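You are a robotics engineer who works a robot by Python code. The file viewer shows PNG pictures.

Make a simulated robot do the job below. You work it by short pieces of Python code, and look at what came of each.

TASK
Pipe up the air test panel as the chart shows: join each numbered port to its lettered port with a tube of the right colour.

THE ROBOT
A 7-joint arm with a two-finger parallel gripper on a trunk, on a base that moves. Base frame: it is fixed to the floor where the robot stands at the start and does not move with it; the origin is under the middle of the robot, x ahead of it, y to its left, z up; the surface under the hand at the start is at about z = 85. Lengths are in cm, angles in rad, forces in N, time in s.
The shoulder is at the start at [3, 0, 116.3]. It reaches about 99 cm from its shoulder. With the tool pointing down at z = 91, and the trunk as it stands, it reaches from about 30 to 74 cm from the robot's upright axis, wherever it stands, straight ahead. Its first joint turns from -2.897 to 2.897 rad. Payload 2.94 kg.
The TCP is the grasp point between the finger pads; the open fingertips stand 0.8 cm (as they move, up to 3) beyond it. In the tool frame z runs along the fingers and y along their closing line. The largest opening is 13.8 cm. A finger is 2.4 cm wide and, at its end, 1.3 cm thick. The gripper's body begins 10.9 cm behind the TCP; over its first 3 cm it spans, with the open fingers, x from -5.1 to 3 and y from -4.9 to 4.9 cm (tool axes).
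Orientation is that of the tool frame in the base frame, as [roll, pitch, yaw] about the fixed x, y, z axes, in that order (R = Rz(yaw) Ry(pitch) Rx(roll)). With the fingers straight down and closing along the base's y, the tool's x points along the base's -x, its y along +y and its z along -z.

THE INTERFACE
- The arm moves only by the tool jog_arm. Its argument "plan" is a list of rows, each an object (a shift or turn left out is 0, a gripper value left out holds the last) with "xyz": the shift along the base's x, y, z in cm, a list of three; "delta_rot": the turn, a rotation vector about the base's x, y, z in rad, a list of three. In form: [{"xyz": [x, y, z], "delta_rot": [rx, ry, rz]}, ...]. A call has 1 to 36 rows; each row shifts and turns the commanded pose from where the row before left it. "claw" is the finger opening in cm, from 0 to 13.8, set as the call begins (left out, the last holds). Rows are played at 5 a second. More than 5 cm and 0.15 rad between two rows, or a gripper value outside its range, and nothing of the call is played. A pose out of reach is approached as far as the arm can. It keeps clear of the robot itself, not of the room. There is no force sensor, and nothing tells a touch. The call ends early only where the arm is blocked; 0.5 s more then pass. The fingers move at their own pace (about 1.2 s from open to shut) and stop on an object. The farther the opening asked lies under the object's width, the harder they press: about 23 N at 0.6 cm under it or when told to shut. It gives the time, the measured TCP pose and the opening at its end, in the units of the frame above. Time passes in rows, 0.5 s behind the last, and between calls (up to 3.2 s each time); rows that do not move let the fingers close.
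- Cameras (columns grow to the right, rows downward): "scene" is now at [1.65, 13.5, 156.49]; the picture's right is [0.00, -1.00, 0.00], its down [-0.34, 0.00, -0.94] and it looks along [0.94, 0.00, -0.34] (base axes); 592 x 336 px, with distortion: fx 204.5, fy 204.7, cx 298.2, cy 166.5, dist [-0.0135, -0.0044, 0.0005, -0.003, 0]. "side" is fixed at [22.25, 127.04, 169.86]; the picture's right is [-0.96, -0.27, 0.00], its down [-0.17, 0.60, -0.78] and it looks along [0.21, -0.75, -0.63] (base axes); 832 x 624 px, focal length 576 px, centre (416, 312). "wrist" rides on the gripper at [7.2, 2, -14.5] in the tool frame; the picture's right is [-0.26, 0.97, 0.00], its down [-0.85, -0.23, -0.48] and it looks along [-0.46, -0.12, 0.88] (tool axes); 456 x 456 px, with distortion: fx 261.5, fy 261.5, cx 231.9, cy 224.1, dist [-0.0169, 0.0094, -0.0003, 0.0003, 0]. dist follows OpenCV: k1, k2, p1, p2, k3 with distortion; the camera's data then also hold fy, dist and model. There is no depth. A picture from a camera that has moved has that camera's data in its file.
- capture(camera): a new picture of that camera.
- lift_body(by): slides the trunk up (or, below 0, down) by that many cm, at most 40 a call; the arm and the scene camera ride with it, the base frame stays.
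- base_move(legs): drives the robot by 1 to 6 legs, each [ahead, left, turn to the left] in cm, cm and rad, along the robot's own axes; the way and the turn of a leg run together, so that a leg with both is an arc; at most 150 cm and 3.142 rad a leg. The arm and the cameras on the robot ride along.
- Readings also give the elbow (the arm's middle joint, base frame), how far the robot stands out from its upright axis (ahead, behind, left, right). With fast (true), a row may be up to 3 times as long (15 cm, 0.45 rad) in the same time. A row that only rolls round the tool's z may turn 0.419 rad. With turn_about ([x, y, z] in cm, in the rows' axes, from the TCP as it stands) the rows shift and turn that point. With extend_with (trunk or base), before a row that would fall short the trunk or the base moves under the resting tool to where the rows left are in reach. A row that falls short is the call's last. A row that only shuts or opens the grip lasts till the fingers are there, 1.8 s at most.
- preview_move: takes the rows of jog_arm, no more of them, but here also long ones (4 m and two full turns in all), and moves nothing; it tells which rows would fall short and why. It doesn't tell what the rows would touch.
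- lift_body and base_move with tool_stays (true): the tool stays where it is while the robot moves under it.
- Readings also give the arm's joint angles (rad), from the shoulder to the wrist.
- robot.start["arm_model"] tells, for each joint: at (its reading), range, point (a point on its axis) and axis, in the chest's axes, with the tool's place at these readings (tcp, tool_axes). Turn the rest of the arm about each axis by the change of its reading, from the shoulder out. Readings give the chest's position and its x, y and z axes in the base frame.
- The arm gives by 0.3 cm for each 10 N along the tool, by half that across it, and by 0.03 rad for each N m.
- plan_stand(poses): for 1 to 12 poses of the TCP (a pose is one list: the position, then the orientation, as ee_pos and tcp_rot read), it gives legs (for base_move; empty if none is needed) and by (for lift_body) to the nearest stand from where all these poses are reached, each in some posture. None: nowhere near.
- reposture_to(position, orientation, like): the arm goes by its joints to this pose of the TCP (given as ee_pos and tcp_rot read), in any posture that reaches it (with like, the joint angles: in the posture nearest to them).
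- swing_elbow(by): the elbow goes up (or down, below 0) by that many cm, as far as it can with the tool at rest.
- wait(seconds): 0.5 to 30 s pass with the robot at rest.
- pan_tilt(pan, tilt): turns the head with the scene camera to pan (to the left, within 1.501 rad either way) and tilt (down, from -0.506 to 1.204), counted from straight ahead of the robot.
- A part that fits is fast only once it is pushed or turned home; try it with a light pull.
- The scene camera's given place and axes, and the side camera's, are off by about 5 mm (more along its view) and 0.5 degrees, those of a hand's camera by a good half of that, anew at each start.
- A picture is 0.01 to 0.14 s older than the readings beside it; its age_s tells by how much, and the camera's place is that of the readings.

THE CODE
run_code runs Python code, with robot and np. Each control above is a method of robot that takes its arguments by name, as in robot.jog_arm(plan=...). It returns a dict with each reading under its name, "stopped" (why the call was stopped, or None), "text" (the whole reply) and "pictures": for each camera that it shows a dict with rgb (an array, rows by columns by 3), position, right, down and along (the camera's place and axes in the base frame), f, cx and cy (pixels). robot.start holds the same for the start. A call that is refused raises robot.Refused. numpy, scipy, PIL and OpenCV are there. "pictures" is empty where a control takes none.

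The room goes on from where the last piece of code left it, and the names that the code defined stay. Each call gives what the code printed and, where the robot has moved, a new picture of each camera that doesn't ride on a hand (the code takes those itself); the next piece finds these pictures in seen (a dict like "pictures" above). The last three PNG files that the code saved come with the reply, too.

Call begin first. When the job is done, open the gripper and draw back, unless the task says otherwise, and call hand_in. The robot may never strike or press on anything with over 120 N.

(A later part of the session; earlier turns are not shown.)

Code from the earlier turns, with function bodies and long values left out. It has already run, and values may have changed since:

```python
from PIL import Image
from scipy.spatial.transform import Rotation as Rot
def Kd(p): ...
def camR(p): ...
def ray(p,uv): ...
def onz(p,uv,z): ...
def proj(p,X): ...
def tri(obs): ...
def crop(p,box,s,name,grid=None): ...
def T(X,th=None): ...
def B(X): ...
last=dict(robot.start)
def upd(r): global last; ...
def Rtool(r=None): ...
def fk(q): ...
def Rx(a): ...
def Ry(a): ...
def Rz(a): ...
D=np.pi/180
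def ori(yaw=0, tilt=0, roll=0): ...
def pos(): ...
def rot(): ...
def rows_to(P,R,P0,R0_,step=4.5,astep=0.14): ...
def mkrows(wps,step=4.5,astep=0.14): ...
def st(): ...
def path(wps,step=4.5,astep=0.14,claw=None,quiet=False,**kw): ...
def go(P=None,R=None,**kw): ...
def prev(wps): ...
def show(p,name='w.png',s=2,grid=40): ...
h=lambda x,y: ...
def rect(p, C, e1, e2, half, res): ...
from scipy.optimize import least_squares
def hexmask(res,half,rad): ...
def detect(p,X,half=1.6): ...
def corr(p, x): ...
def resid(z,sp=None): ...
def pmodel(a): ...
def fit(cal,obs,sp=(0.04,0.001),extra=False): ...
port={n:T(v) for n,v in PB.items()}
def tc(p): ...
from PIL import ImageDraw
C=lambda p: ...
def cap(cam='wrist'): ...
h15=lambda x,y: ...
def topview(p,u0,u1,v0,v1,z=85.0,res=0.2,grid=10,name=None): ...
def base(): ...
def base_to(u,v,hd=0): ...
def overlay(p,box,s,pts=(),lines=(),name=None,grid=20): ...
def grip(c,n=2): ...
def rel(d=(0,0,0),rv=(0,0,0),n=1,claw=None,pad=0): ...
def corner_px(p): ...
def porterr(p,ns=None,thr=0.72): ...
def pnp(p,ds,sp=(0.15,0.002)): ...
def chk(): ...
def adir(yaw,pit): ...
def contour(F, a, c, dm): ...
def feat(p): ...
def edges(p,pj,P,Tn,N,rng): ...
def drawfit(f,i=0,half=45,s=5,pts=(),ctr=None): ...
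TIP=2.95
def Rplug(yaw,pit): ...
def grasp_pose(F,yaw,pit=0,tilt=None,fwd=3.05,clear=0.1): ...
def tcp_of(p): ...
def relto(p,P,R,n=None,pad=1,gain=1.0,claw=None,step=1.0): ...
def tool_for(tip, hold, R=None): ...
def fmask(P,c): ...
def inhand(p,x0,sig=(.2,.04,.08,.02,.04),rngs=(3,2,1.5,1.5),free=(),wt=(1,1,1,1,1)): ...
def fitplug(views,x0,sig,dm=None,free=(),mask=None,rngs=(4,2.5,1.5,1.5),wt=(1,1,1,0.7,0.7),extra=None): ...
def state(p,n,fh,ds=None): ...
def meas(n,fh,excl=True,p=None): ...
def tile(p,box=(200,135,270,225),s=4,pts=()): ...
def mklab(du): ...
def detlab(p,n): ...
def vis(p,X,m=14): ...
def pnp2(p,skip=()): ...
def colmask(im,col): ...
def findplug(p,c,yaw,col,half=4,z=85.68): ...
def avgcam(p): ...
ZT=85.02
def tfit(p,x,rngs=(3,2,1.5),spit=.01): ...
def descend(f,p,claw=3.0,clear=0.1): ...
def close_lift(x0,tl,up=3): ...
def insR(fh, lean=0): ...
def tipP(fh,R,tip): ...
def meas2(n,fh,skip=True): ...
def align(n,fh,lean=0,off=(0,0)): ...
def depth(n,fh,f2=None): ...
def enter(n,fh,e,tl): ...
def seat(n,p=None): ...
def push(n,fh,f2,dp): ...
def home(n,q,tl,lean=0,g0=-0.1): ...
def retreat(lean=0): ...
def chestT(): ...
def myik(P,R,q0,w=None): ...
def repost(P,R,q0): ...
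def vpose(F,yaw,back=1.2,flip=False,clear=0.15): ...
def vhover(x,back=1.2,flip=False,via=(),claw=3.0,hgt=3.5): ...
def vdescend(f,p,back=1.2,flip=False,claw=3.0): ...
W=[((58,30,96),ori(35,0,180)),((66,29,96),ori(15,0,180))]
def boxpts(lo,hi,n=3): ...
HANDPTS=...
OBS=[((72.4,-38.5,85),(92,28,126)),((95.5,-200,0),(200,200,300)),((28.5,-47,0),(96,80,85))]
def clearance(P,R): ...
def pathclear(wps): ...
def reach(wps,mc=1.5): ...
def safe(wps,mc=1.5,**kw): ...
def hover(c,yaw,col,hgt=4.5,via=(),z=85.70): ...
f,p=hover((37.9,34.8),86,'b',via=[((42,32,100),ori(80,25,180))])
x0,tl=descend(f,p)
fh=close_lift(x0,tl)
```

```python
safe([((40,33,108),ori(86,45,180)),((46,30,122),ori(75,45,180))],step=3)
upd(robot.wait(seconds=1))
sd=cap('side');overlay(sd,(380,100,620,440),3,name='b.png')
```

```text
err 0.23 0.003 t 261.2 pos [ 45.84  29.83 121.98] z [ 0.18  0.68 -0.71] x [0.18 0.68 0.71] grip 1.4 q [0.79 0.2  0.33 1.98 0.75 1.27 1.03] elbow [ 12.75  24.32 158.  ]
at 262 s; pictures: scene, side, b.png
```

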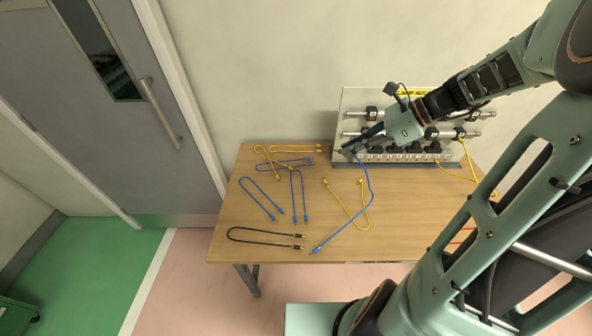

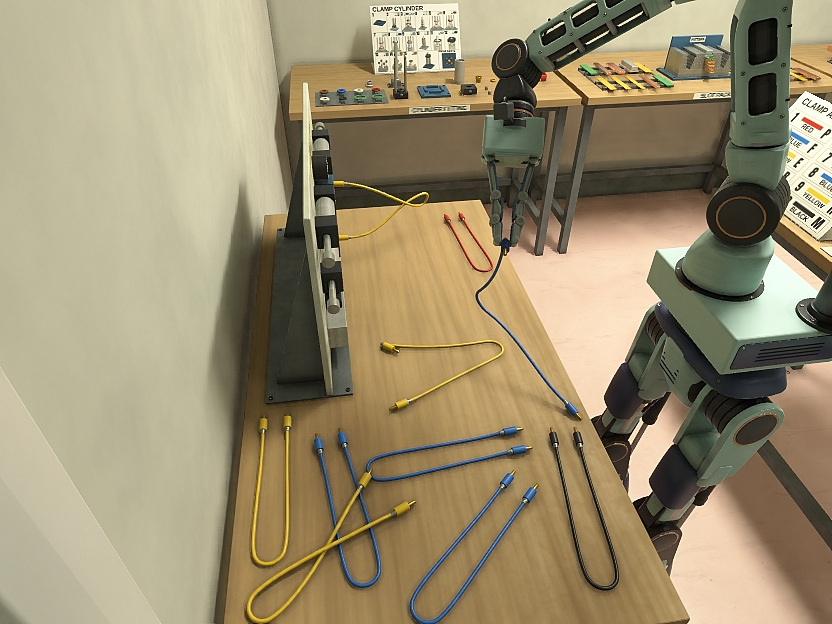

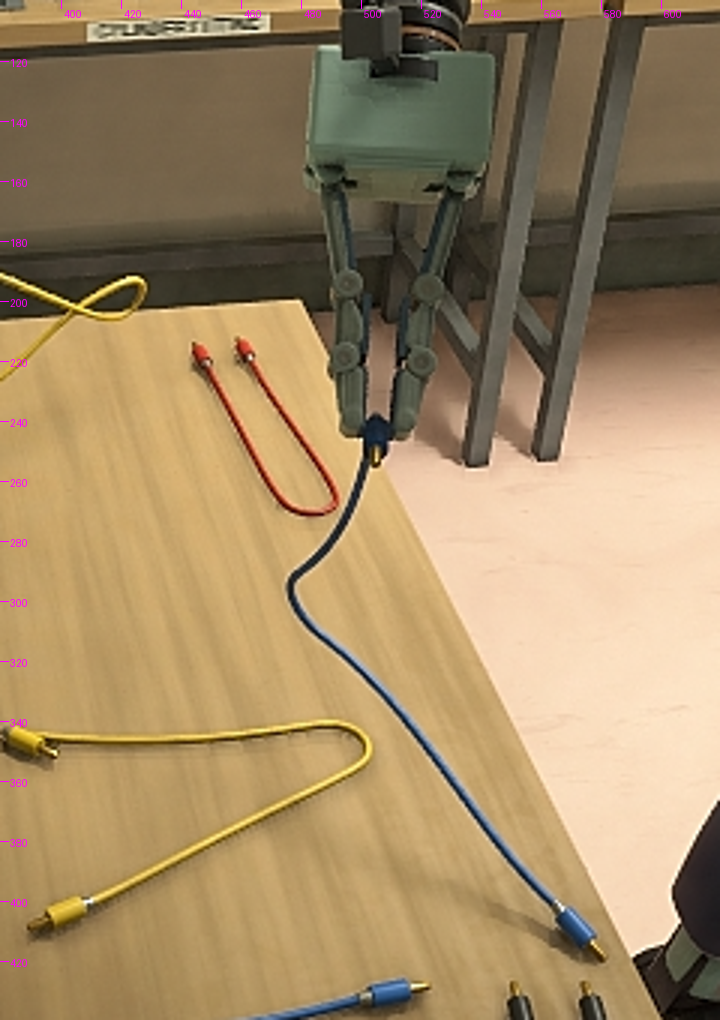

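```python
safe([((50,28,138),ori(70,45,180)),((56,8,138),ori(40,45,180))],step=2.0)
upd(robot.wait(seconds=2))
sd=cap('side');sc_=cap('scene');overlay(sd,(340,60,620,440),2,name='b.png')
```

```text
err 0.12 0.005 t 270.1 pos [ 56.05   7.91 137.94] z [ 0.54  0.45 -0.71] x [0.55 0.45 0.7 ] grip 1.4 q [0.9  0.35 0.18 1.28 0.72 1.43 1.64] elbow [ 15.21  18.67 155.49]
at 272 s; pictures: scene, side, b.png
```

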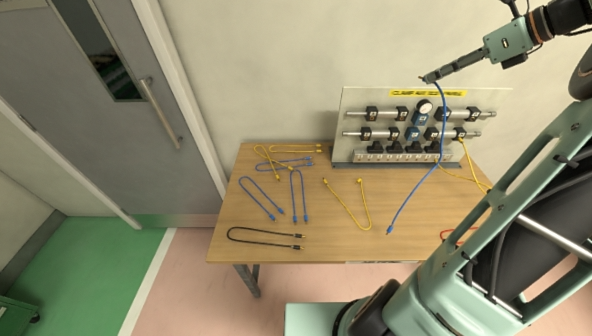

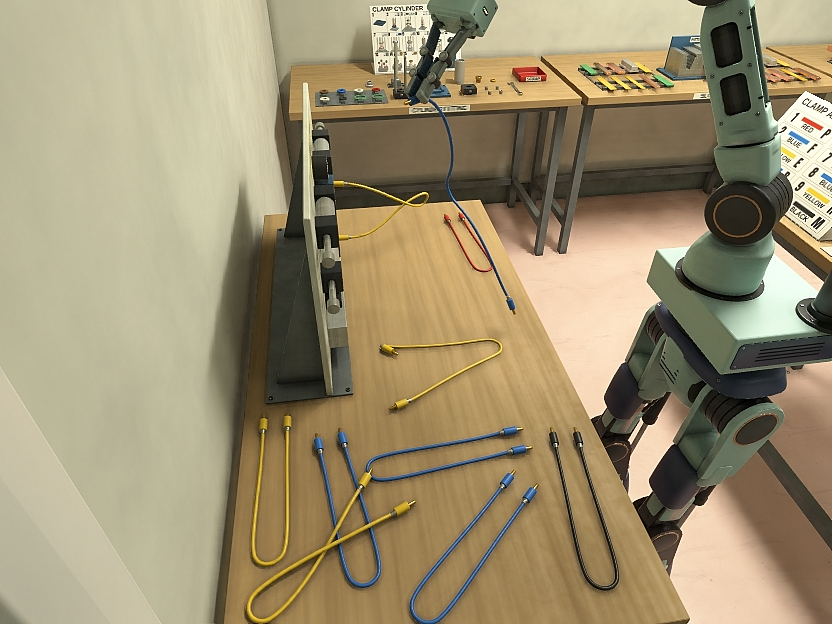

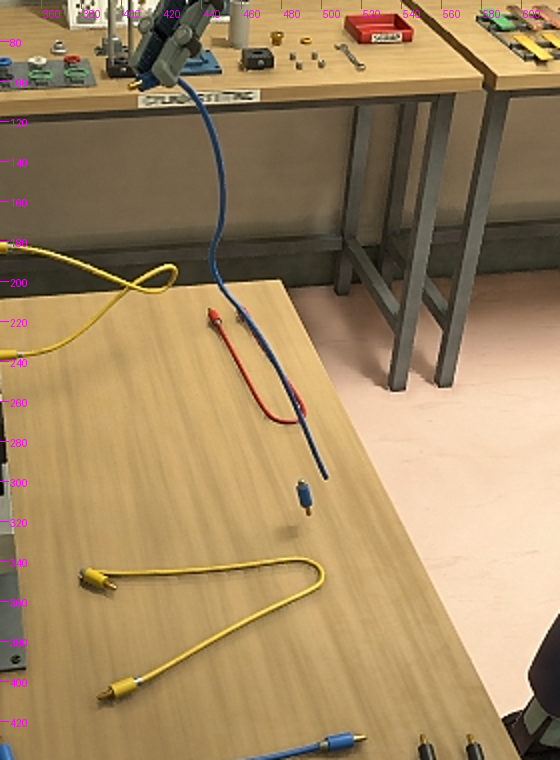

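```python
safe([((60,8,132),ori(40,45,180))],step=0.35)
sd=cap('side');i1=np.array(overlay(sd,(340,60,620,440),1.5))
safe([((60,0,122),ori(25,45,180))],step=1.5)
sd=cap('side');i2=np.array(overlay(sd,(340,60,620,440),1.5))
Image.fromarray(np.hstack([i1,i2])).save('b.png')
```

```text
err 0.30 0.006 t 280.3 pos [ 60.19   8.14 132.18] z [ 0.54  0.46 -0.71] x [0.54 0.46 0.7 ] grip 1.4 q [0.84 0.45 0.19 1.31 0.71 1.29 1.6 ] elbow [ 17.93  17.2  154.14]
err 0.19 0.012 t 282.6 pos [ 59.99  -0.01 121.81] z [ 0.65  0.29 -0.7 ] x [0.64 0.3  0.71] grip 1.4 q [0.9  0.52 0.14 1.5  0.83 0.99 1.49] elbow [ 17.9   14.83 152.65]
at 283 s; pictures: scene, side, b.png
```

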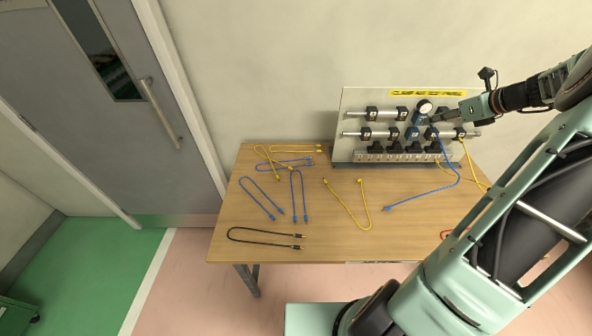

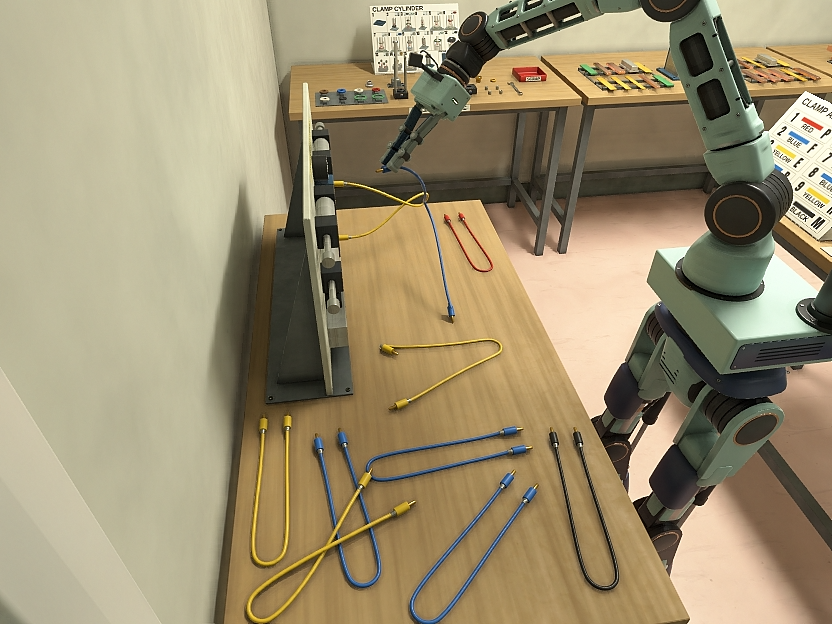

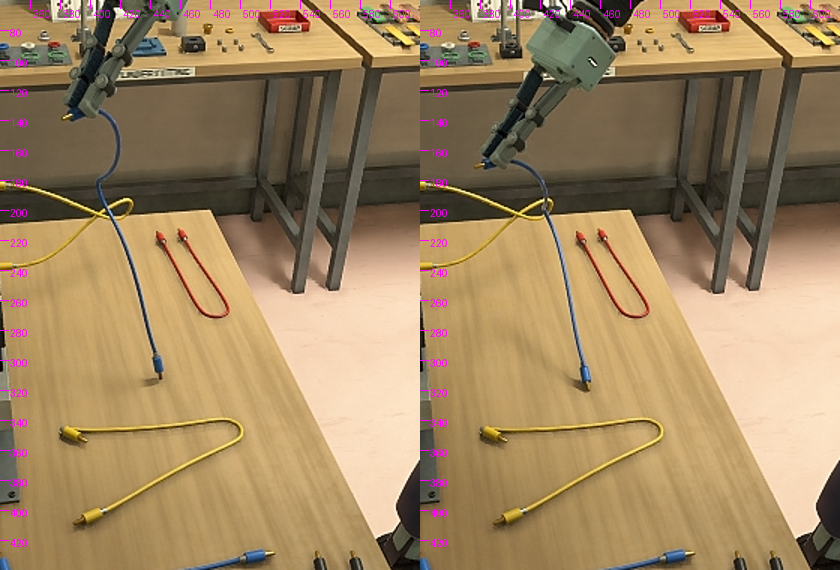

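```python
def base_stay(u,v):
    b=base(); d=Rz(-b[2])@np.array([u-b[0],v-b[1],0])
    r=upd(robot.base_move(legs=[[float(d[0]),float(d[1]),float(-b[2])]],tool_stays=True)); print('base',base(),r['stopped']);st()
base_stay(2,12)
def standoff(n,fh,lean=0,d=4):
    R=insR(fh,lean);return tipP(fh,R,port[n]-[d,0,0]),R
P,R=standoff('8',fh)
assert reach([((61,-12,103),ori(8,45,180)),(P,R),(P+[5.5,0,0],R)])
path([((61,-12,103),ori(8,45,180)),(P,R)],step=2.5)
fh,e,tl=align('8',fh);dp,f2=enter('8',fh,e,tl)
```

```text
base [ 2.11 12.85  0.01] None
t 288.4 pos [ 60.06   0.89 121.85] z [ 0.65  0.29 -0.7 ] x [0.64 0.3  0.71] grip 1.4 q [0.73 0.23 0.28 1.94 0.95 0.67 1.56] elbow [ 14.15   5.83 157.32]
err 0.36 0.003 t 291.8 pos [ 63.94 -16.91  93.27] z [ 0.72  0.01 -0.69] x [0.69 0.01 0.72] grip 1.4 q [0.86 0.95 0.26 1.76 2.04 0.36 0.41] elbow [ 26.1  -10.25 141.21]
held [ 3.16 -0.08 -2.42] [ 0.18 -0.07] 31.0
-2.0 [-2.15  0.28  0.11] [0. 0.] 12 0.06
held [ 3.19 -0.08 -2.42] [-0.53  1.38] 23.0
-1.2 [-1.05 -0.1   0.1 ] [-0.7  1.5] 12 0.07
-0.6 [-0.55  0.09 -0.  ] [-0.7  1.5] 10 0.06
-0.3 [-0.25  0.12  0.09] [-0.7  1.5] 10 0.07
-0.25 [-0.25 -0.02 -0.02] [-0.7  1.5] 10 0.06
enter: depth 0.30 [ 0.31 -0.05 -0.03] [-0.6  1.4] [-0.01  0.02 -0.01] [-0.19  0.28]
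at 296 s; pictures: scene, side, a.png
```

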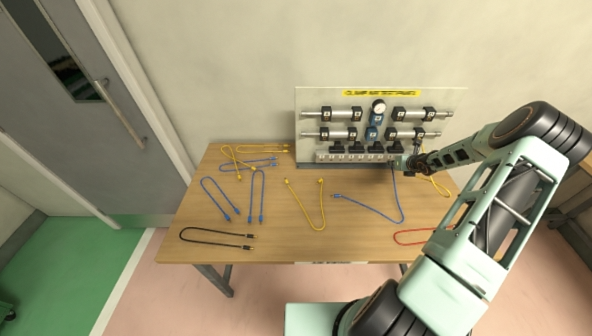

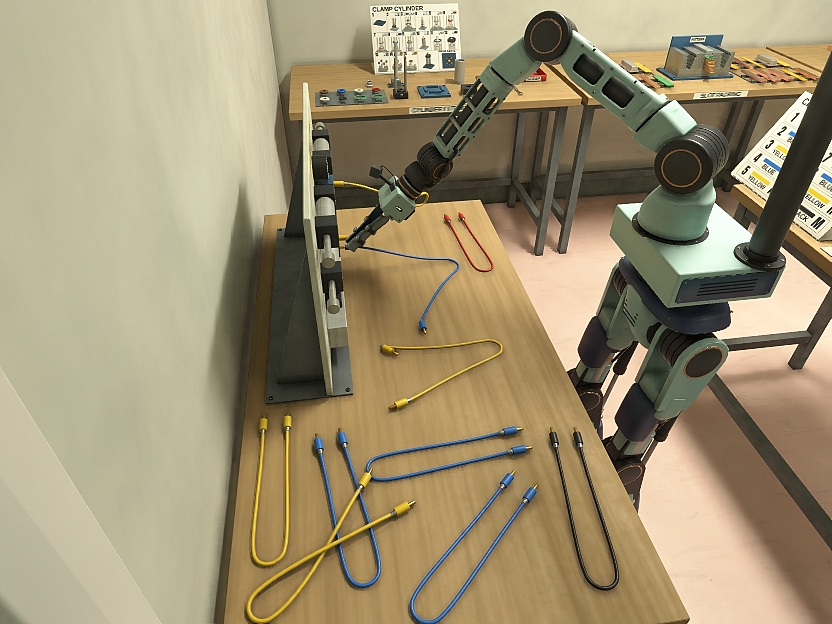

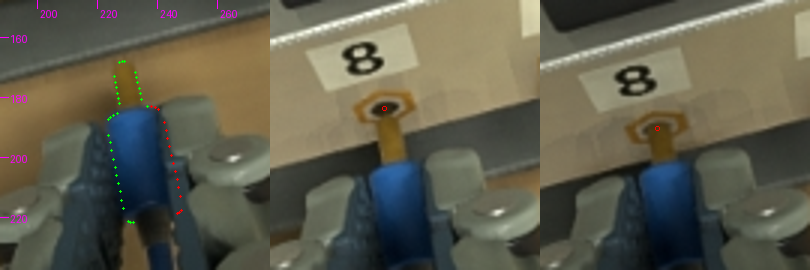

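```python
g_,q,tl=push('8',fh,f2,dp)
g2=home('8',q,tl,g0=min(g_,0))
retreat()
safe([((58,2,106),ori(35,15,180))],claw=9);upd(robot.wait(seconds=0.5))
p=avgcam(cap());topview(p,35,72,-20,25,z=85.68,res=0.07,grid=5,name='b.png')
print(findplug(p,np.array([55.,8.]),70*D,'b',half=8))
```

```text
push depth 0.98 lag 0.12 [ 0.98 -0.03 -0.04] slip -0.00 [-0.5  1.3]
 push depth 1.12 lag 0.49 [ 1.12 -0.04 -0.06] slip -0.00 [-0.6  0.9]
 push depth 1.44 lag 0.48 [ 1.43 -0.04 -0.07] slip 0.01 [-0.7  0.9]
 seat -0.149 28.0
 home -0.035 lag 0.76 1.4
 home -0.020 lag 0.96 1.4
 SEAT 8 0.012 24.0
err 0.33 0.004 t 308.8 pos [ 58.31   1.94 105.89] z [ 0.21  0.15 -0.97] x [0.79 0.56 0.26] grip 8.99 q [ 0.16  0.54 -0.18  1.76  0.45  0.74  1.9 ] elbow [ 25.55   8.79 152.49]
[55.79 10.96 85.68  1.64  0.  ]
at 309 s; pictures: scene, side, a.png, b.png
```

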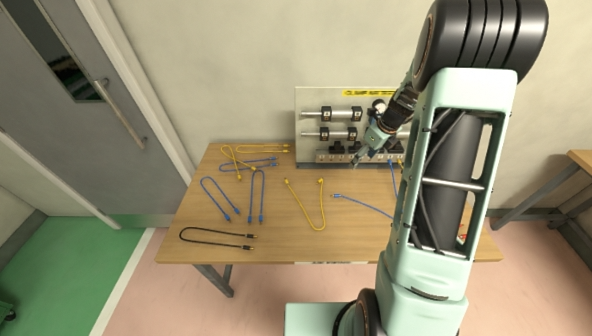

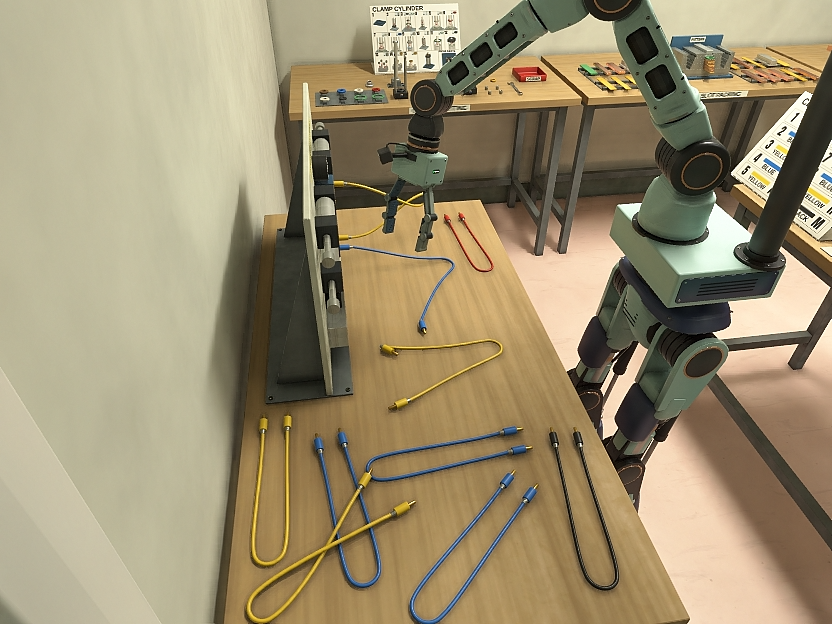

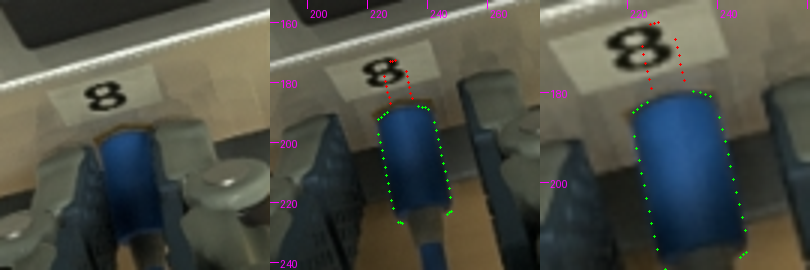

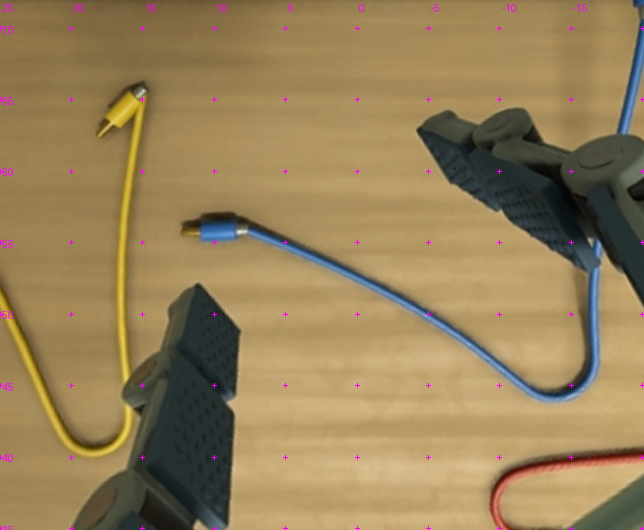

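```python
def seatstrip(q,n):
    c=T(q['position'])-port[n];e=np.array([0,c[1],c[2]]);e/=np.linalg.norm(e);s_=np.cross(e,[1,0,0])
    im=rect(q,port[n]+0.68*e+[-1.5,0,0],-s_,(-1,0,0),(1.1,2.5),0.025)
    im=np.clip(im.astype(float)*(170/max(np.percentile(im,97),60)),0,255).astype(np.uint8)
    im=Image.fromarray(im);d=ImageDraw.Draw(im)
    for u in (0,-2.4):
        y=(1.0-u)/0.025;d.line([(0,y),(10,y)],fill=(255,0,0));d.line([(78,y),(88,y)],fill=(255,0,0))
    d.text((2,2),n,fill=(255,255,255));return np.array(im)
safe([((65,-14,101),ori(-5,35,180))],claw=9);upd(robot.wait(seconds=0.5))
p=cap();q,nm,rms=pnp2(p);print(nm,rms)
Image.fromarray(np.hstack([seatstrip(q,n) for n in ('8','9','H')])).resize((89*3*3,201*3),Image.BICUBIC).save('b.png');show(p,s=1.5)
```

```text
err 0.51 0.005 t 311.0 pos [ 64.5  -14.03 100.89] z [ 0.57 -0.05 -0.82] x [ 0.82 -0.07  0.57] grip 8.99 q [0.57 0.72 0.06 1.75 1.05 0.25 1.71] elbow [ 27.21  -1.4  148.09]
['L4', 'L6', '6', 'L7', '7', 'L8', 'L9', 'L10', '10', 'LG', 'G', 'P'] 0.07196432941584692
at 311 s; pictures: scene, side, b.png, w.png
```

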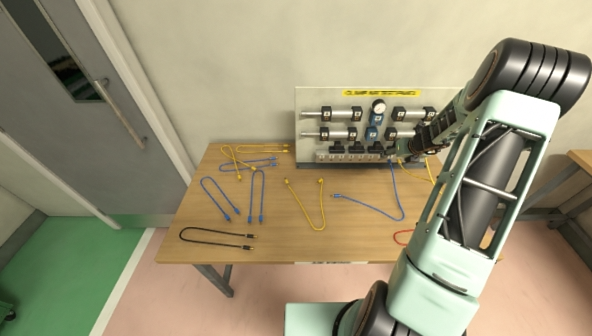

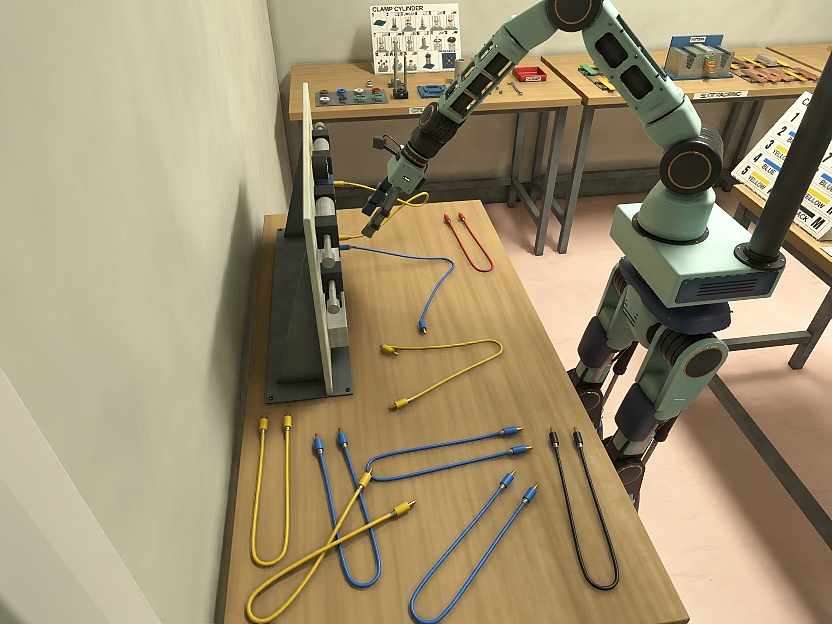

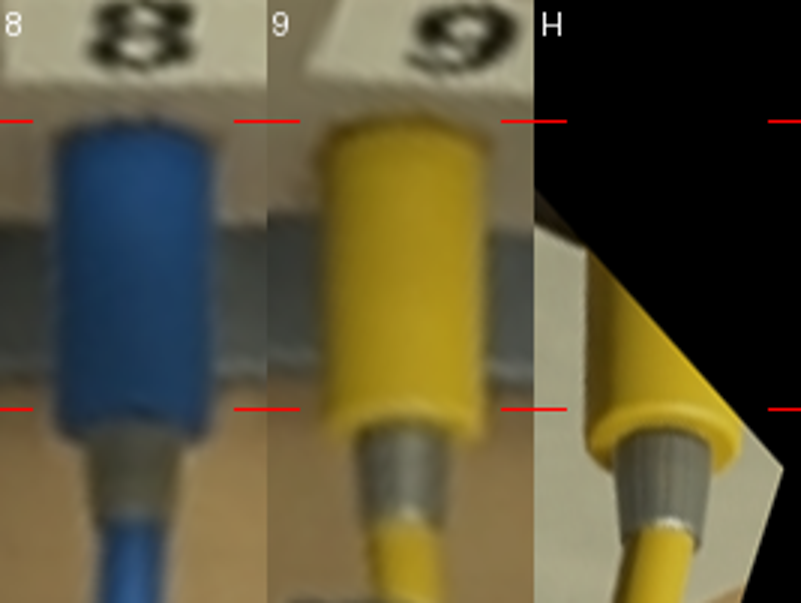

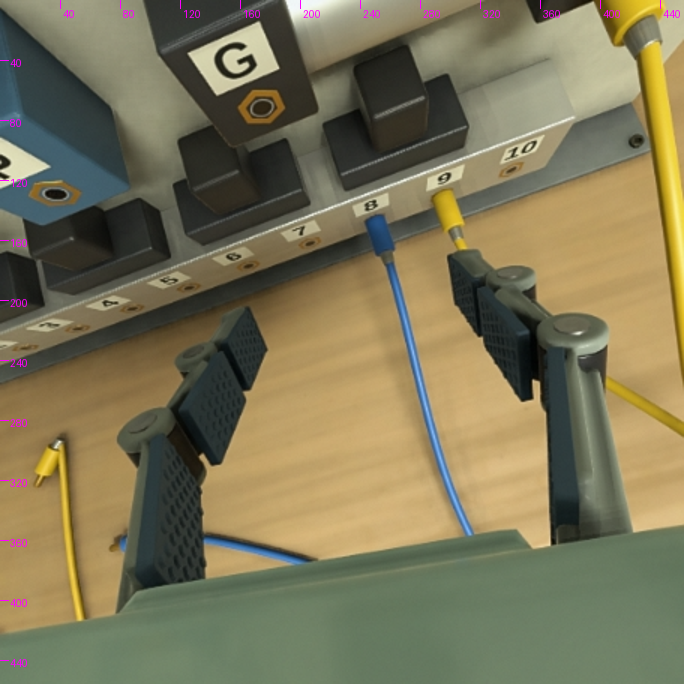

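```python
def align(n,fh,lean=0,off=(0,0)):
    off=np.array([0,*off]);tl=[];xp=fh['x'].copy();xp[2]=fh.get('up',xp[2]);xp[4]=fh.get('pit',0)
    def refit(q):
        f=inhand(q,xp,sig=(.15,.06,.03,.04,.012));xp[[0,1,3]]=f['x'][[0,1,3]];print('held',f['x'][:3],f['x'][3:]/D,f['inl']);assert f['inl']>=14;return f
    e,a,nm,rms,q,R=meas2(n,fh,False)
    fh=refit(q);tl.append(drawfit(fh,half=45,s=3));log=[]
    for k,tgt in enumerate([-2.0,-1.2,-0.6,-0.3,-0.25,-0.2,-0.2,-0.2]):
        if k<2:
            Rn=insR(fh,lean);relto(q,tipP(fh,Rn,port[n]+off+[tgt,0,0]),Rn,gain=1 if k==0 else 0.9)
        else:
            d=np.array([tgt,0,0])+off-e;d[1:]*=0.7;rel(d,pad=1)
        e,a,nm,rms,q,R=meas2(n,fh,tgt>-1)
        if k==0:
            fh=refit(q);e,a,nm,rms,q,R=meas2(n,fh,False)
        log.append(str(e))
        assert len(nm)>=1,'no landmarks'
        if k>=3 and np.hypot(*(e-off)[1:])<0.065: break
    print(' '.join(log),np.round(a[1:]/D,1),len(nm),'%.2f'%rms)
    tl.append(tile(q,(190,130,280,220),3,[proj(q,B(port[n]))]))
    return fh,e,tl
def close_lift(x0,tl,up=3):
    grip(0,3);w=last['grip_width']
    rel((0,0,up),n=3,pad=1);p=cap();fh=inhand(p,x0,sig=(.2,.06,.04,.04,.02));fh['up']=x0[2];fh['pit']=x0[4]
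    print('grip',w,last['grip_width'],'held',fh['x'][:3],fh['x'][3:]/D,fh['inl'])
    tl=tl+[drawfit(fh,half=40,s=4)];Image.fromarray(np.hstack(tl)).save('pick.png')
    assert 1.25<last['grip_width']<1.55 and fh['inl']>=16
    return fh
def pick(c,yaw,col,via=(),claw=3.0,z=85.70,hgt=4.5):
    f,p=hover(c,yaw,col,via=via,z=z,hgt=hgt);x0,tl=descend(f,p,claw=claw,clear=0.03);return close_lift(x0,tl)
def insert(n,fh,lean=0):
    fh,e,tl0=align(n,fh,lean);dp,f2=enter(n,fh,e,tl0)
    assert dp>0.22 and abs(f2['x'][0]-fh['x'][0])<0.1,'did not enter'
    g_,q,tl=push(n,fh,f2,dp);assert g_>-0.6
    home(n,q,tl0[1:]+tl[:1],lean,g0=min(g_,0))
    q,nm,rms=pnp2(cap(),(n,));a=np.array(Image.open('a.png'));s_=np.array(Image.fromarray(seatstrip(q,n)).resize((120,270)))
    Image.fromarray(np.hstack([a,s_])).save('a.png')
fh=pick((55.85,9.75),94,'b',via=[((58,-3,104),ori(40,35,180))])
P,R=standoff('G',fh)
W=[((56,4,100),ori(70,45,180)),((60,-8,107),ori(25,45,180)),(P,R)]
assert reach(W+[(P+[5.5,0,0],R)]);path(W,step=2.5)
insert('G',fh)
```

```text
err 0.16 0.012 t 314.5 pos [56.11  7.82 92.53] z [-0.06  0.71 -0.7 ] x [-0.05  0.7   0.71] grip 5.48 q [0.65 1.12 0.34 1.38 0.41 1.12 0.81] elbow [ 32.5   -6.57 135.83]
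plug [55.8  11.04 85.7 ] 92.79197041573107 32.0 seg [55.8  11.18] 91.49552352162719
 h 2.0 in hand [ 3.03  0.03 -4.19] yaw -0.4 33.0 z 89.88
 h 0.45 in hand [ 3.12 -0.02 -2.76] yaw 0.9 32.0 z 88.46
 h 0 in hand [ 3.28 -0.08 -2.36] yaw -0.8 34.0 z 88.06
 fix in hand [ 2.97  0.   -2.33] 32.0 z 88.03
 fix in hand [ 3.25  0.1  -2.19] 28.0 z 87.92
grip 1.41 1.41 held [ 3.28 -0.06 -2.21] [ 1.49 -0.11] 26.0
err 0.35 0.001 t 324.2 pos [ 63.48 -13.53 106.15] z [ 0.71 -0.02 -0.71] x [ 0.71 -0.02  0.71] grip 1.41 q [1.02 0.67 0.56 1.9  1.64 0.11 0.89] elbow [ 19.59  -7.54 149.49]
held [ 3.3  -0.05 -2.2 ] [1.43 0.08] 30.0
held [ 3.29 -0.04 -2.2 ] [1.22 0.39] 27.0
[-1.86  0.12  0.24] [-1.17 -0.01 -0.08] [-0.65 -0.    0.04] [-0.32  0.09  0.05] [-0.2  -0.01 -0.08] [-0.22 -0.03 -0.06] [-0.27  0.01  0.05] [-0.1  0.2] 4 0.05
enter: depth 0.37 [0.37 0.04 0.04] [-0.3 -0. ] [ 0.01 -0.01 -0.01] [-0.31  0.18]
 push depth 0.93 lag 0.24 [0.93 0.04 0.01] slip 0.00 [-0.2 -0.3]
 push depth 1.37 lag 0.31 [1.36 0.03 0.02] slip 0.01 [-0.2 -0.3]
 seat -0.125 25.0
 home -0.023 lag 0.71 1.41
 home -0.046 lag 1.07 1.41
 SEAT G -0.031 29.0
at 338 s; pictures: scene, side, pick.png, a.png
```

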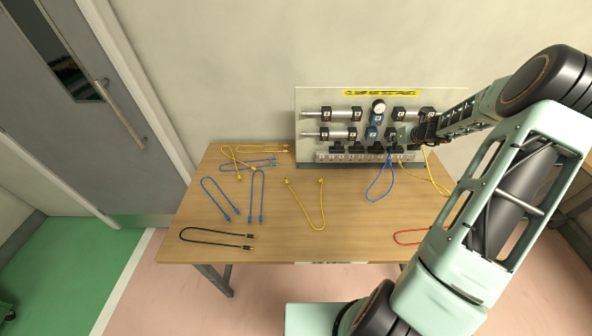

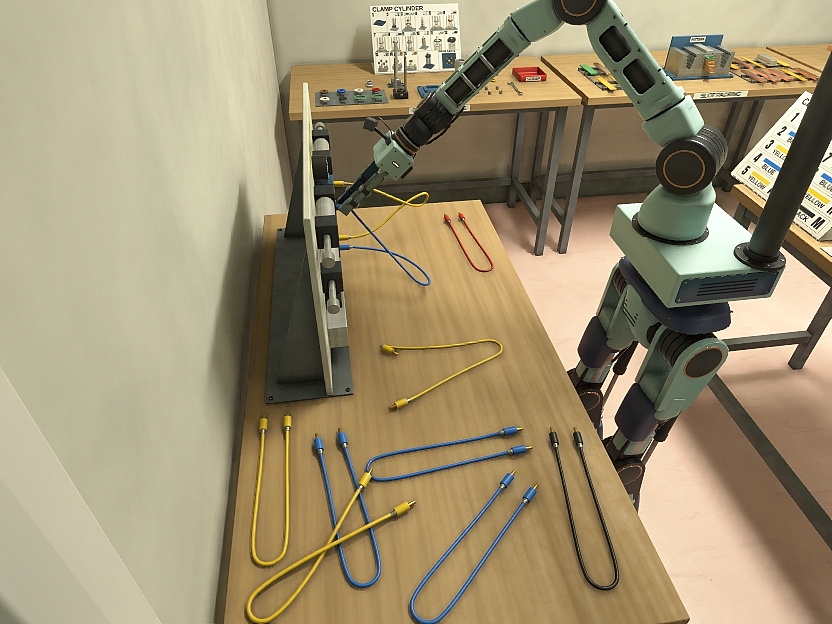

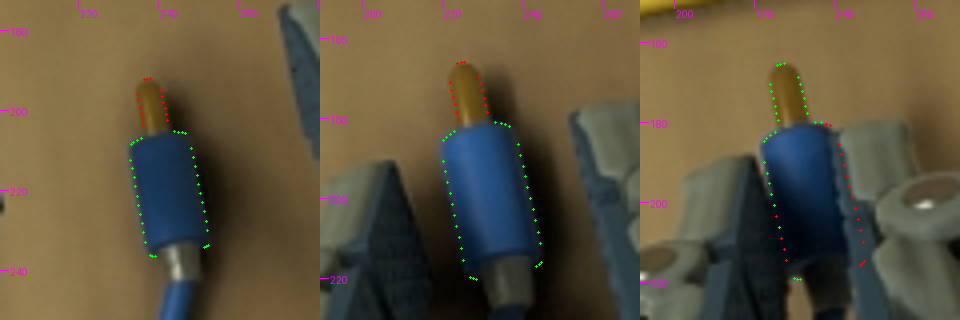

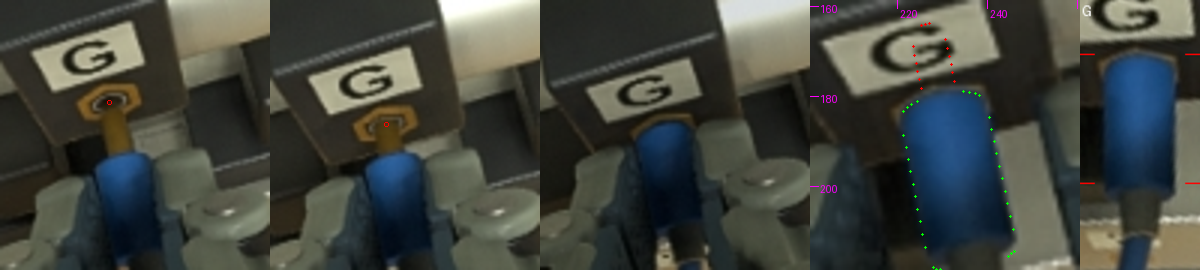

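```python
retreat()
safe([((54,-8,118),ori(15,25,180))],claw=13.8);upd(robot.wait(seconds=0.5))
pa=avgcam(cap());show(pa,'w1.png',1.5)
safe([((56,8,104),ori(-30,40,180))]);upd(robot.wait(seconds=0.5))
pb=avgcam(cap());show(pb,'w2.png',1.5)
```

```text
err 0.22 0.009 t 342.1 pos [ 53.91  -8.11 117.84] z [ 0.4   0.11 -0.91] x [0.88 0.24 0.42] grip 13.75 q [ 0.48  0.27 -0.09  1.83  0.47  0.81  2.02] elbow [ 16.34   6.41 157.35]
err 0.34 0.006 t 344.5 pos [ 56.33   8.06 104.04] z [ 0.56 -0.32 -0.76] x [ 0.66 -0.38  0.65] grip 13.75 q [-0.7   0.51 -0.66  2.26  0.96 -0.17  2.87] elbow [ 21.5   23.95 153.16]
at 345 s; pictures: scene, side, w1.png, w2.png
```

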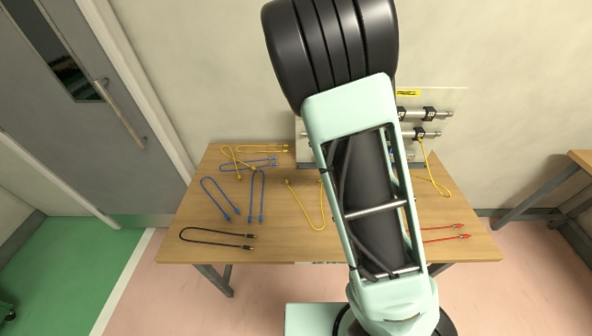

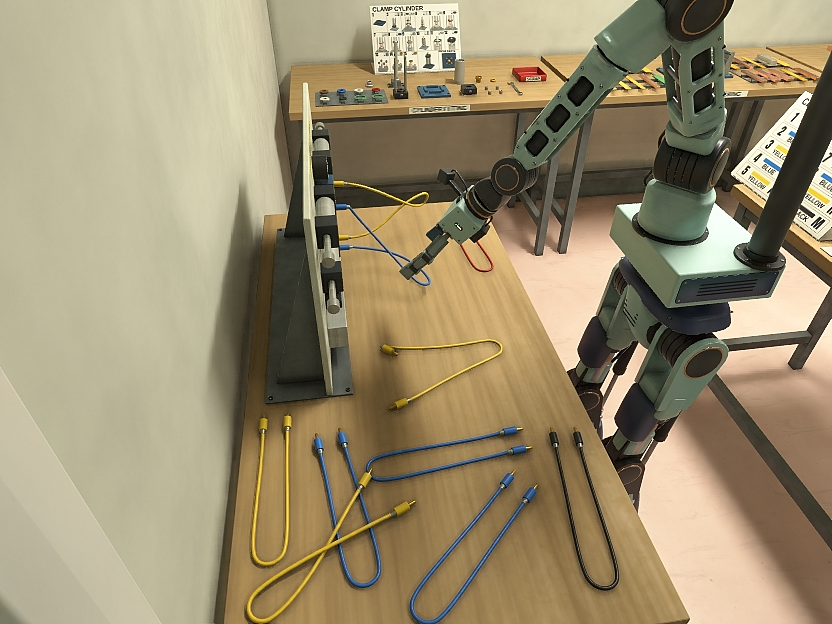

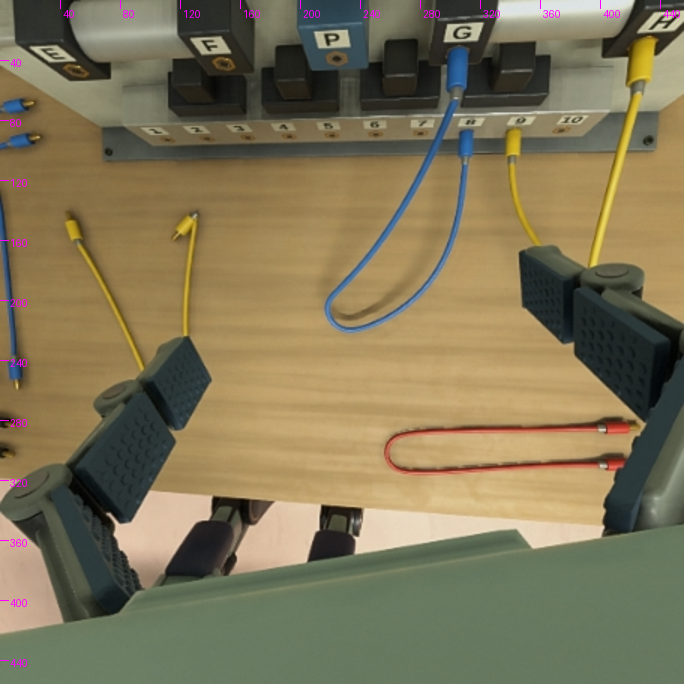

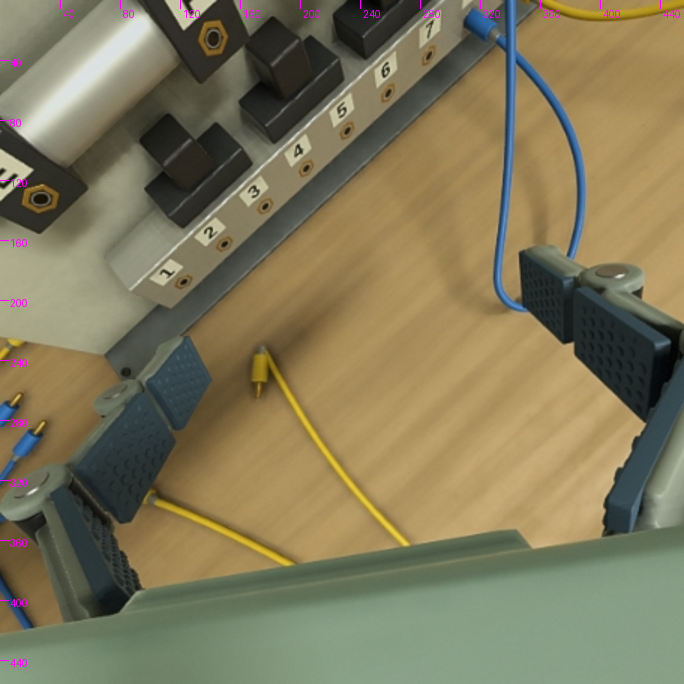

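```python
def ikfree(P,R,bu,bv,hz=None,hd=0):
    # elbow-up closed family, ignoring wrist limits; returns both wrist branches
    hz=hz or last['chest position'][2]
    Rb=Rz(hd*D);Pt=Rb.T@(np.array(P,float)-[bu,bv,hz]);Rt=Rb.T@R
    Wp=Pt-27.2*Rt[:,2]
    def r1(z):
        q=np.array([z[0],z[1],0,z[2],0,0,0]);return fk(q)[2][5]-Wp
    s1=least_squares(r1,[-np.arctan2(Wp[1],Wp[0]-3),0.6,1.6],bounds=([-2.8,-1.4,0.04],[2.8,2.05,2.56]))
    q=np.array([s1.x[0],s1.x[1],0,s1.x[2],0,0,0]);Rf=fk(q)[1];M=Rf.T@Rt
    best=None
    for g5 in(-2,0,2):
        for g7 in(-2,0,2):
            s2=least_squares(lambda w:Rot.from_matrix(fk(np.r_[q[:4],w])[1]@Rt.T).as_rotvec(),[g5,0.8,g7])
            if s2.cost<1e-8: best=s2.x;break
        if best is not None:break
    wr=lambda a:(a+np.pi)%(2*np.pi)-np.pi
    w=wr(best)
    if w[1]<0: w=wr(np.array([w[0]+np.pi,-w[1],w[2]+np.pi]))
    return np.r_[q[:4],w],wr(np.array([w[0]+np.pi,-w[1],w[2]+np.pi])),round(float(np.linalg.norm(s1.fun)),1)
fh0=dict(x=np.array([3.15,-0.07,-2.3,0,0]),F=np.array([3.15,-0.07,-2.3]),a=np.array([1.,0,0]))
for bv in (-10,0,12,25,35):
    print(bv,'7 lean40',*ikfree(*standoff('7',fh0,40,0),2,bv))
    print(bv,'pick y4',*ikfree(*grasp_pose((64.5,32.4,85.7),20*D),2,bv))
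```

```text
-10 7 lean40 [-0.26  0.99  0.    1.86 -2.12  0.82 -1.17] [ 1.02 -0.82  1.98] 0.0
-10 pick y4 [-0.73  1.08  0.    1.6  -2.37  0.39 -0.45] [ 0.77 -0.39  2.69] 0.0
0 7 lean40 [-0.04  0.97  0.    1.91 -2.4   0.8  -1.07] [ 0.74 -0.8   2.07] 0.0
0 pick y4 [-0.57  1.    0.    1.84 -2.81  0.49 -0.14] [ 0.33 -0.49  3.  ] 0.0
12 7 lean40 [ 0.23  0.99  0.    1.88 -2.71  0.74 -1.01] [ 0.43 -0.74  2.13] 0.0
12 pick y4 [-0.32  0.95  0.    2.02  3.11  0.62  0.01] [-0.04 -0.62 -3.13] 0.0
25 7 lean40 [ 0.49  1.04  0.    1.7  -3.02  0.6  -0.93] [ 0.13 -0.6   2.21] 0.0
25 pick y4 [0.01 0.94 0.   2.08 2.74 0.68 0.06] [-0.4  -0.68 -3.08] 0.0
35 7 lean40 [ 0.65  1.12  0.    1.48  2.99  0.46 -0.78] [-0.15 -0.46  2.36] 0.0
35 pick y4 [0.26 0.95 0.   2.04 2.43 0.67 0.14] [-0.71 -0.67 -3.  ] 0.0
at 345 s; pictures: none, as the robot has not moved
```

```python
safe([((50,12,120),ori(0,25,180))],quiet=True)
base_to(2,28)
repost((52,26,118),ori(25,15,180),[0.2,0.4,0,1.8,0.6,0.7,2.2])
fh=pick((63.6,32.0),20,'y',via=[((58,28,104),ori(28,35,180))])
```

```text
err 0.51 0.004 t 347.1 pos [ 49.58  11.83 119.76] z [ 0.42 -0.   -0.91] x [ 0.91 -0.    0.42] grip 13.75 q [-1.57  0.41 -1.84  2.17  0.72  0.76  2.48] elbow [  8.4   25.7  156.65]
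base [ 1.93 27.49 -0.01] None
ik [ 0.1   0.14 -0.    1.94  0.18  0.84  2.5 ] 0.00
None
t 353.6 pos [ 51.89  26.   118.02] z [ 0.23  0.11 -0.97] x [0.88 0.41 0.26] grip 13.75 q [ 0.01  0.15 -0.09  1.93  0.2   0.85  2.48] elbow [ 13.57  26.99 158.33]
err 0.21 0.004 t 355.9 pos [61.98 31.45 92.7 ] z [ 0.67  0.24 -0.7 ] x [0.66 0.24 0.71] grip 5.47 q [ 0.95  1.3   1.04  2.13  0.53 -0.62  1.51] elbow [ 27.91   0.31 131.51]
plug [64.84 32.27 85.7 ] 19.51226437500966 31.0 seg [65.05 32.35] 18.760219182169582
 h 2.0 in hand [ 3.14 -0.05 -4.2 ] yaw -0.2 27.0 z 89.89
 h 0.45 in hand [ 2.96  0.08 -2.79] yaw 0.5 24.0 z 88.47
 h 0 in hand [ 3.18 -0.08 -2.26] yaw -0.6 27.0 z 87.97
grip 1.4 1.4 held [ 3.15 -0.05 -2.25] [-0.19 -0.05] 22.0
at 361 s; pictures: scene, side, pick.png
```

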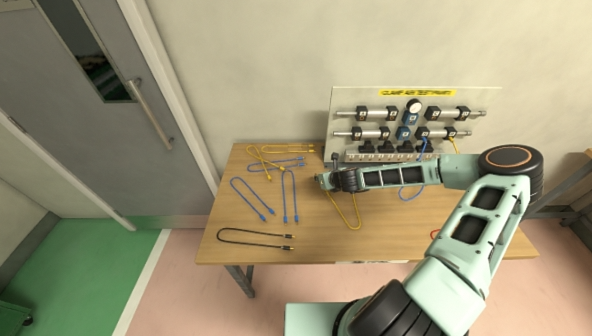

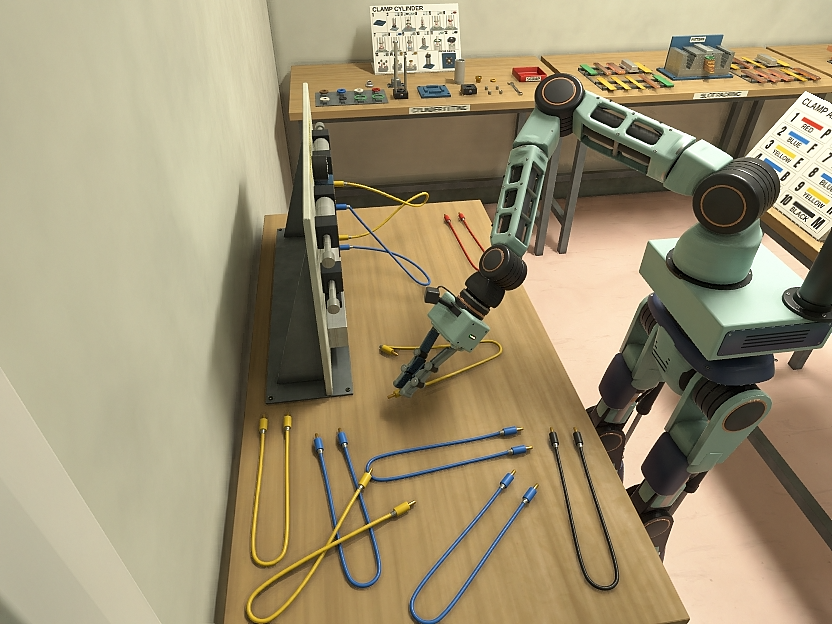

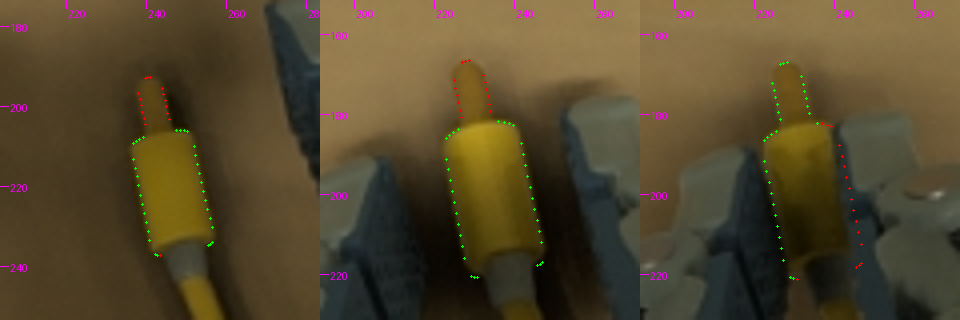

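```python
safe([((61,28,100),ori(5,45,180))],step=2.5,quiet=True)
r=upd(robot.base_move(legs=[[0,-18,0]]));print(base())
upd(robot.swing_elbow(by=10));st()
P,R=standoff('7',fh,40)
W=[(P+[0,12,3],R),(P+[0,5,0],R),(P,R)]
assert reach(W+[(P+[5.5,0,0],R)]);path(W,step=1.5)
p=cap();show(p,s=1.5)
```

```text
[ 1.86  7.96 -0.  ]
t 366.0 pos [60.88  9.16 99.48] z [ 0.7   0.06 -0.71] x [0.71 0.06 0.71] grip 1.4 q [ 0.71  0.78  0.79  2.24  0.47 -0.56  2.23] elbow [ 26.78  -7.34 146.84]
err 0.11 0.004 t 369.8 pos [ 63.88 -10.67  92.76] z [ 0.71 -0.45 -0.54] x [0.7  0.46 0.54] grip 1.4 q [ 0.44  0.98  0.31  2.03  0.47 -0.96  1.92] elbow [ 33.96  -4.02 140.46]
at 370 s; pictures: scene, side, w.png
```

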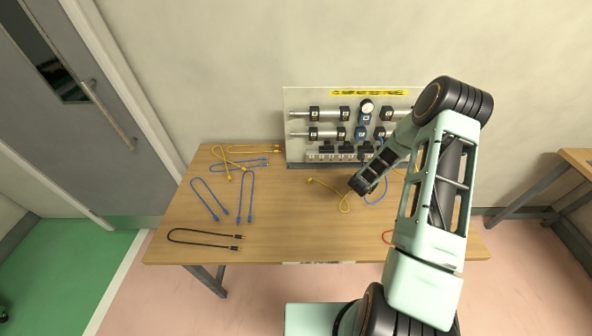

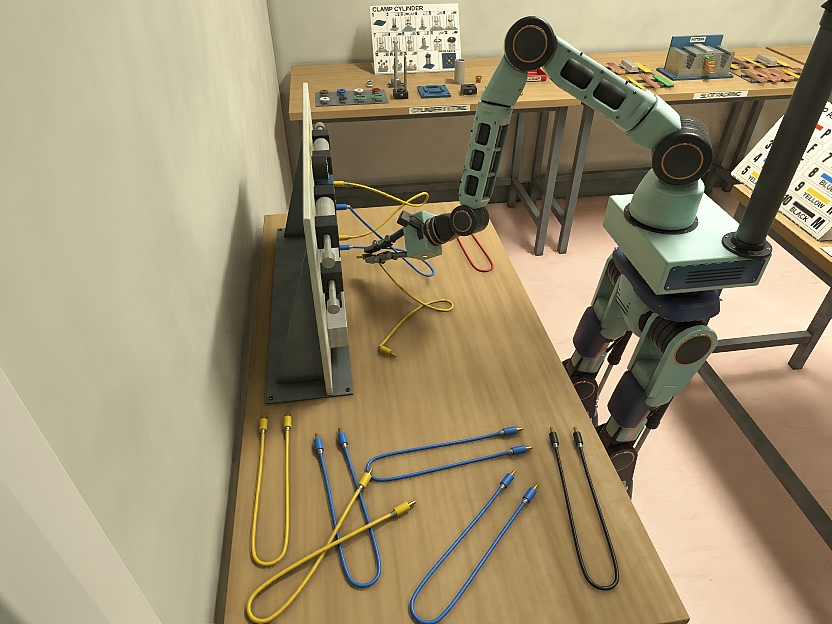

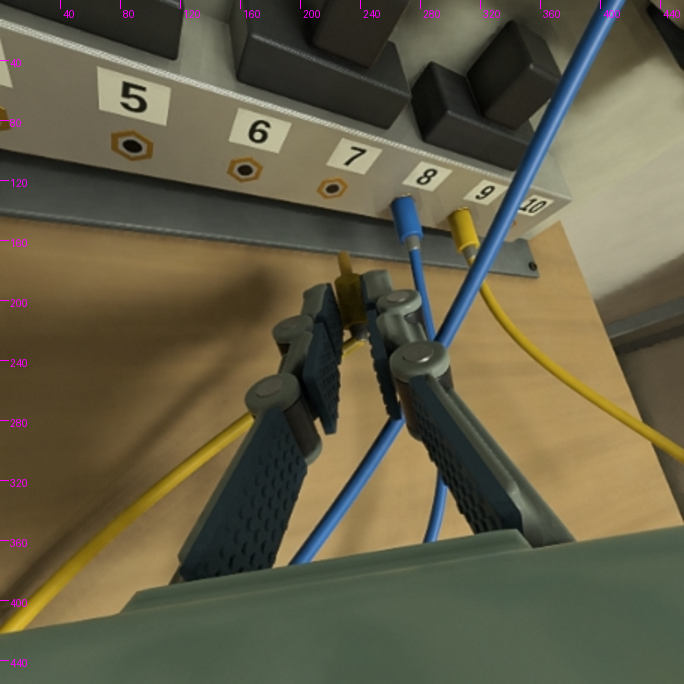

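```python
insert('7',fh,40)
```

```text
held [ 3.18 -0.06 -2.26] [ 0.51 -0.36] 26.0
held [ 3.2  -0.07 -2.26] [-0.22  0.01] 27.0
[-1.99  0.03  0.04] [-1.27 -0.    0.07] [-0.75 -0.02  0.07] [-0.22 -0.04 -0.1 ] [-0.24 -0.02 -0.01] [0.1 0.3] 7 0.05
enter: depth 0.31 [0.3  0.02 0.08] [0.2 0.5] [ 0.01  0.04 -0.  ] [0.6  0.02]
 push depth 0.77 lag 0.35 [ 0.74 -0.14 -0.11] slip 0.03 [-0.2  0.1]
 push depth 0.84 lag 0.79 [ 0.81 -0.16 -0.18] slip 0.03 [-0.6 -0.3]
 push depth 0.83 lag 0.85 [ 1.05 -0.17 -0.21] slip -0.22 [-0.6 -0.4]
 push depth 0.85 lag 1.00 [ 1.19 -0.17 -0.18] slip -0.34 [-0.6 -0.6]
 push depth 1.02 lag 0.91 [ 1.59 -0.17 -0.15] slip -0.57 [-0.6 -0.5]
 push depth 1.14 lag 1.09 [ 1.7  -0.16 -0.14] slip -0.56 [-0.8 -0.6]
 push depth 1.29 lag 1.28 [ 1.82 -0.13 -0.1 ] slip -0.53 [-0.7 -0.4]
 seat -0.169 25.0
 home 0.076 lag 0.56 1.4
 home 0.054 lag 0.93 1.4
 SEAT 7 0.064 30.0
at 387 s; pictures: scene, side, a.png
```

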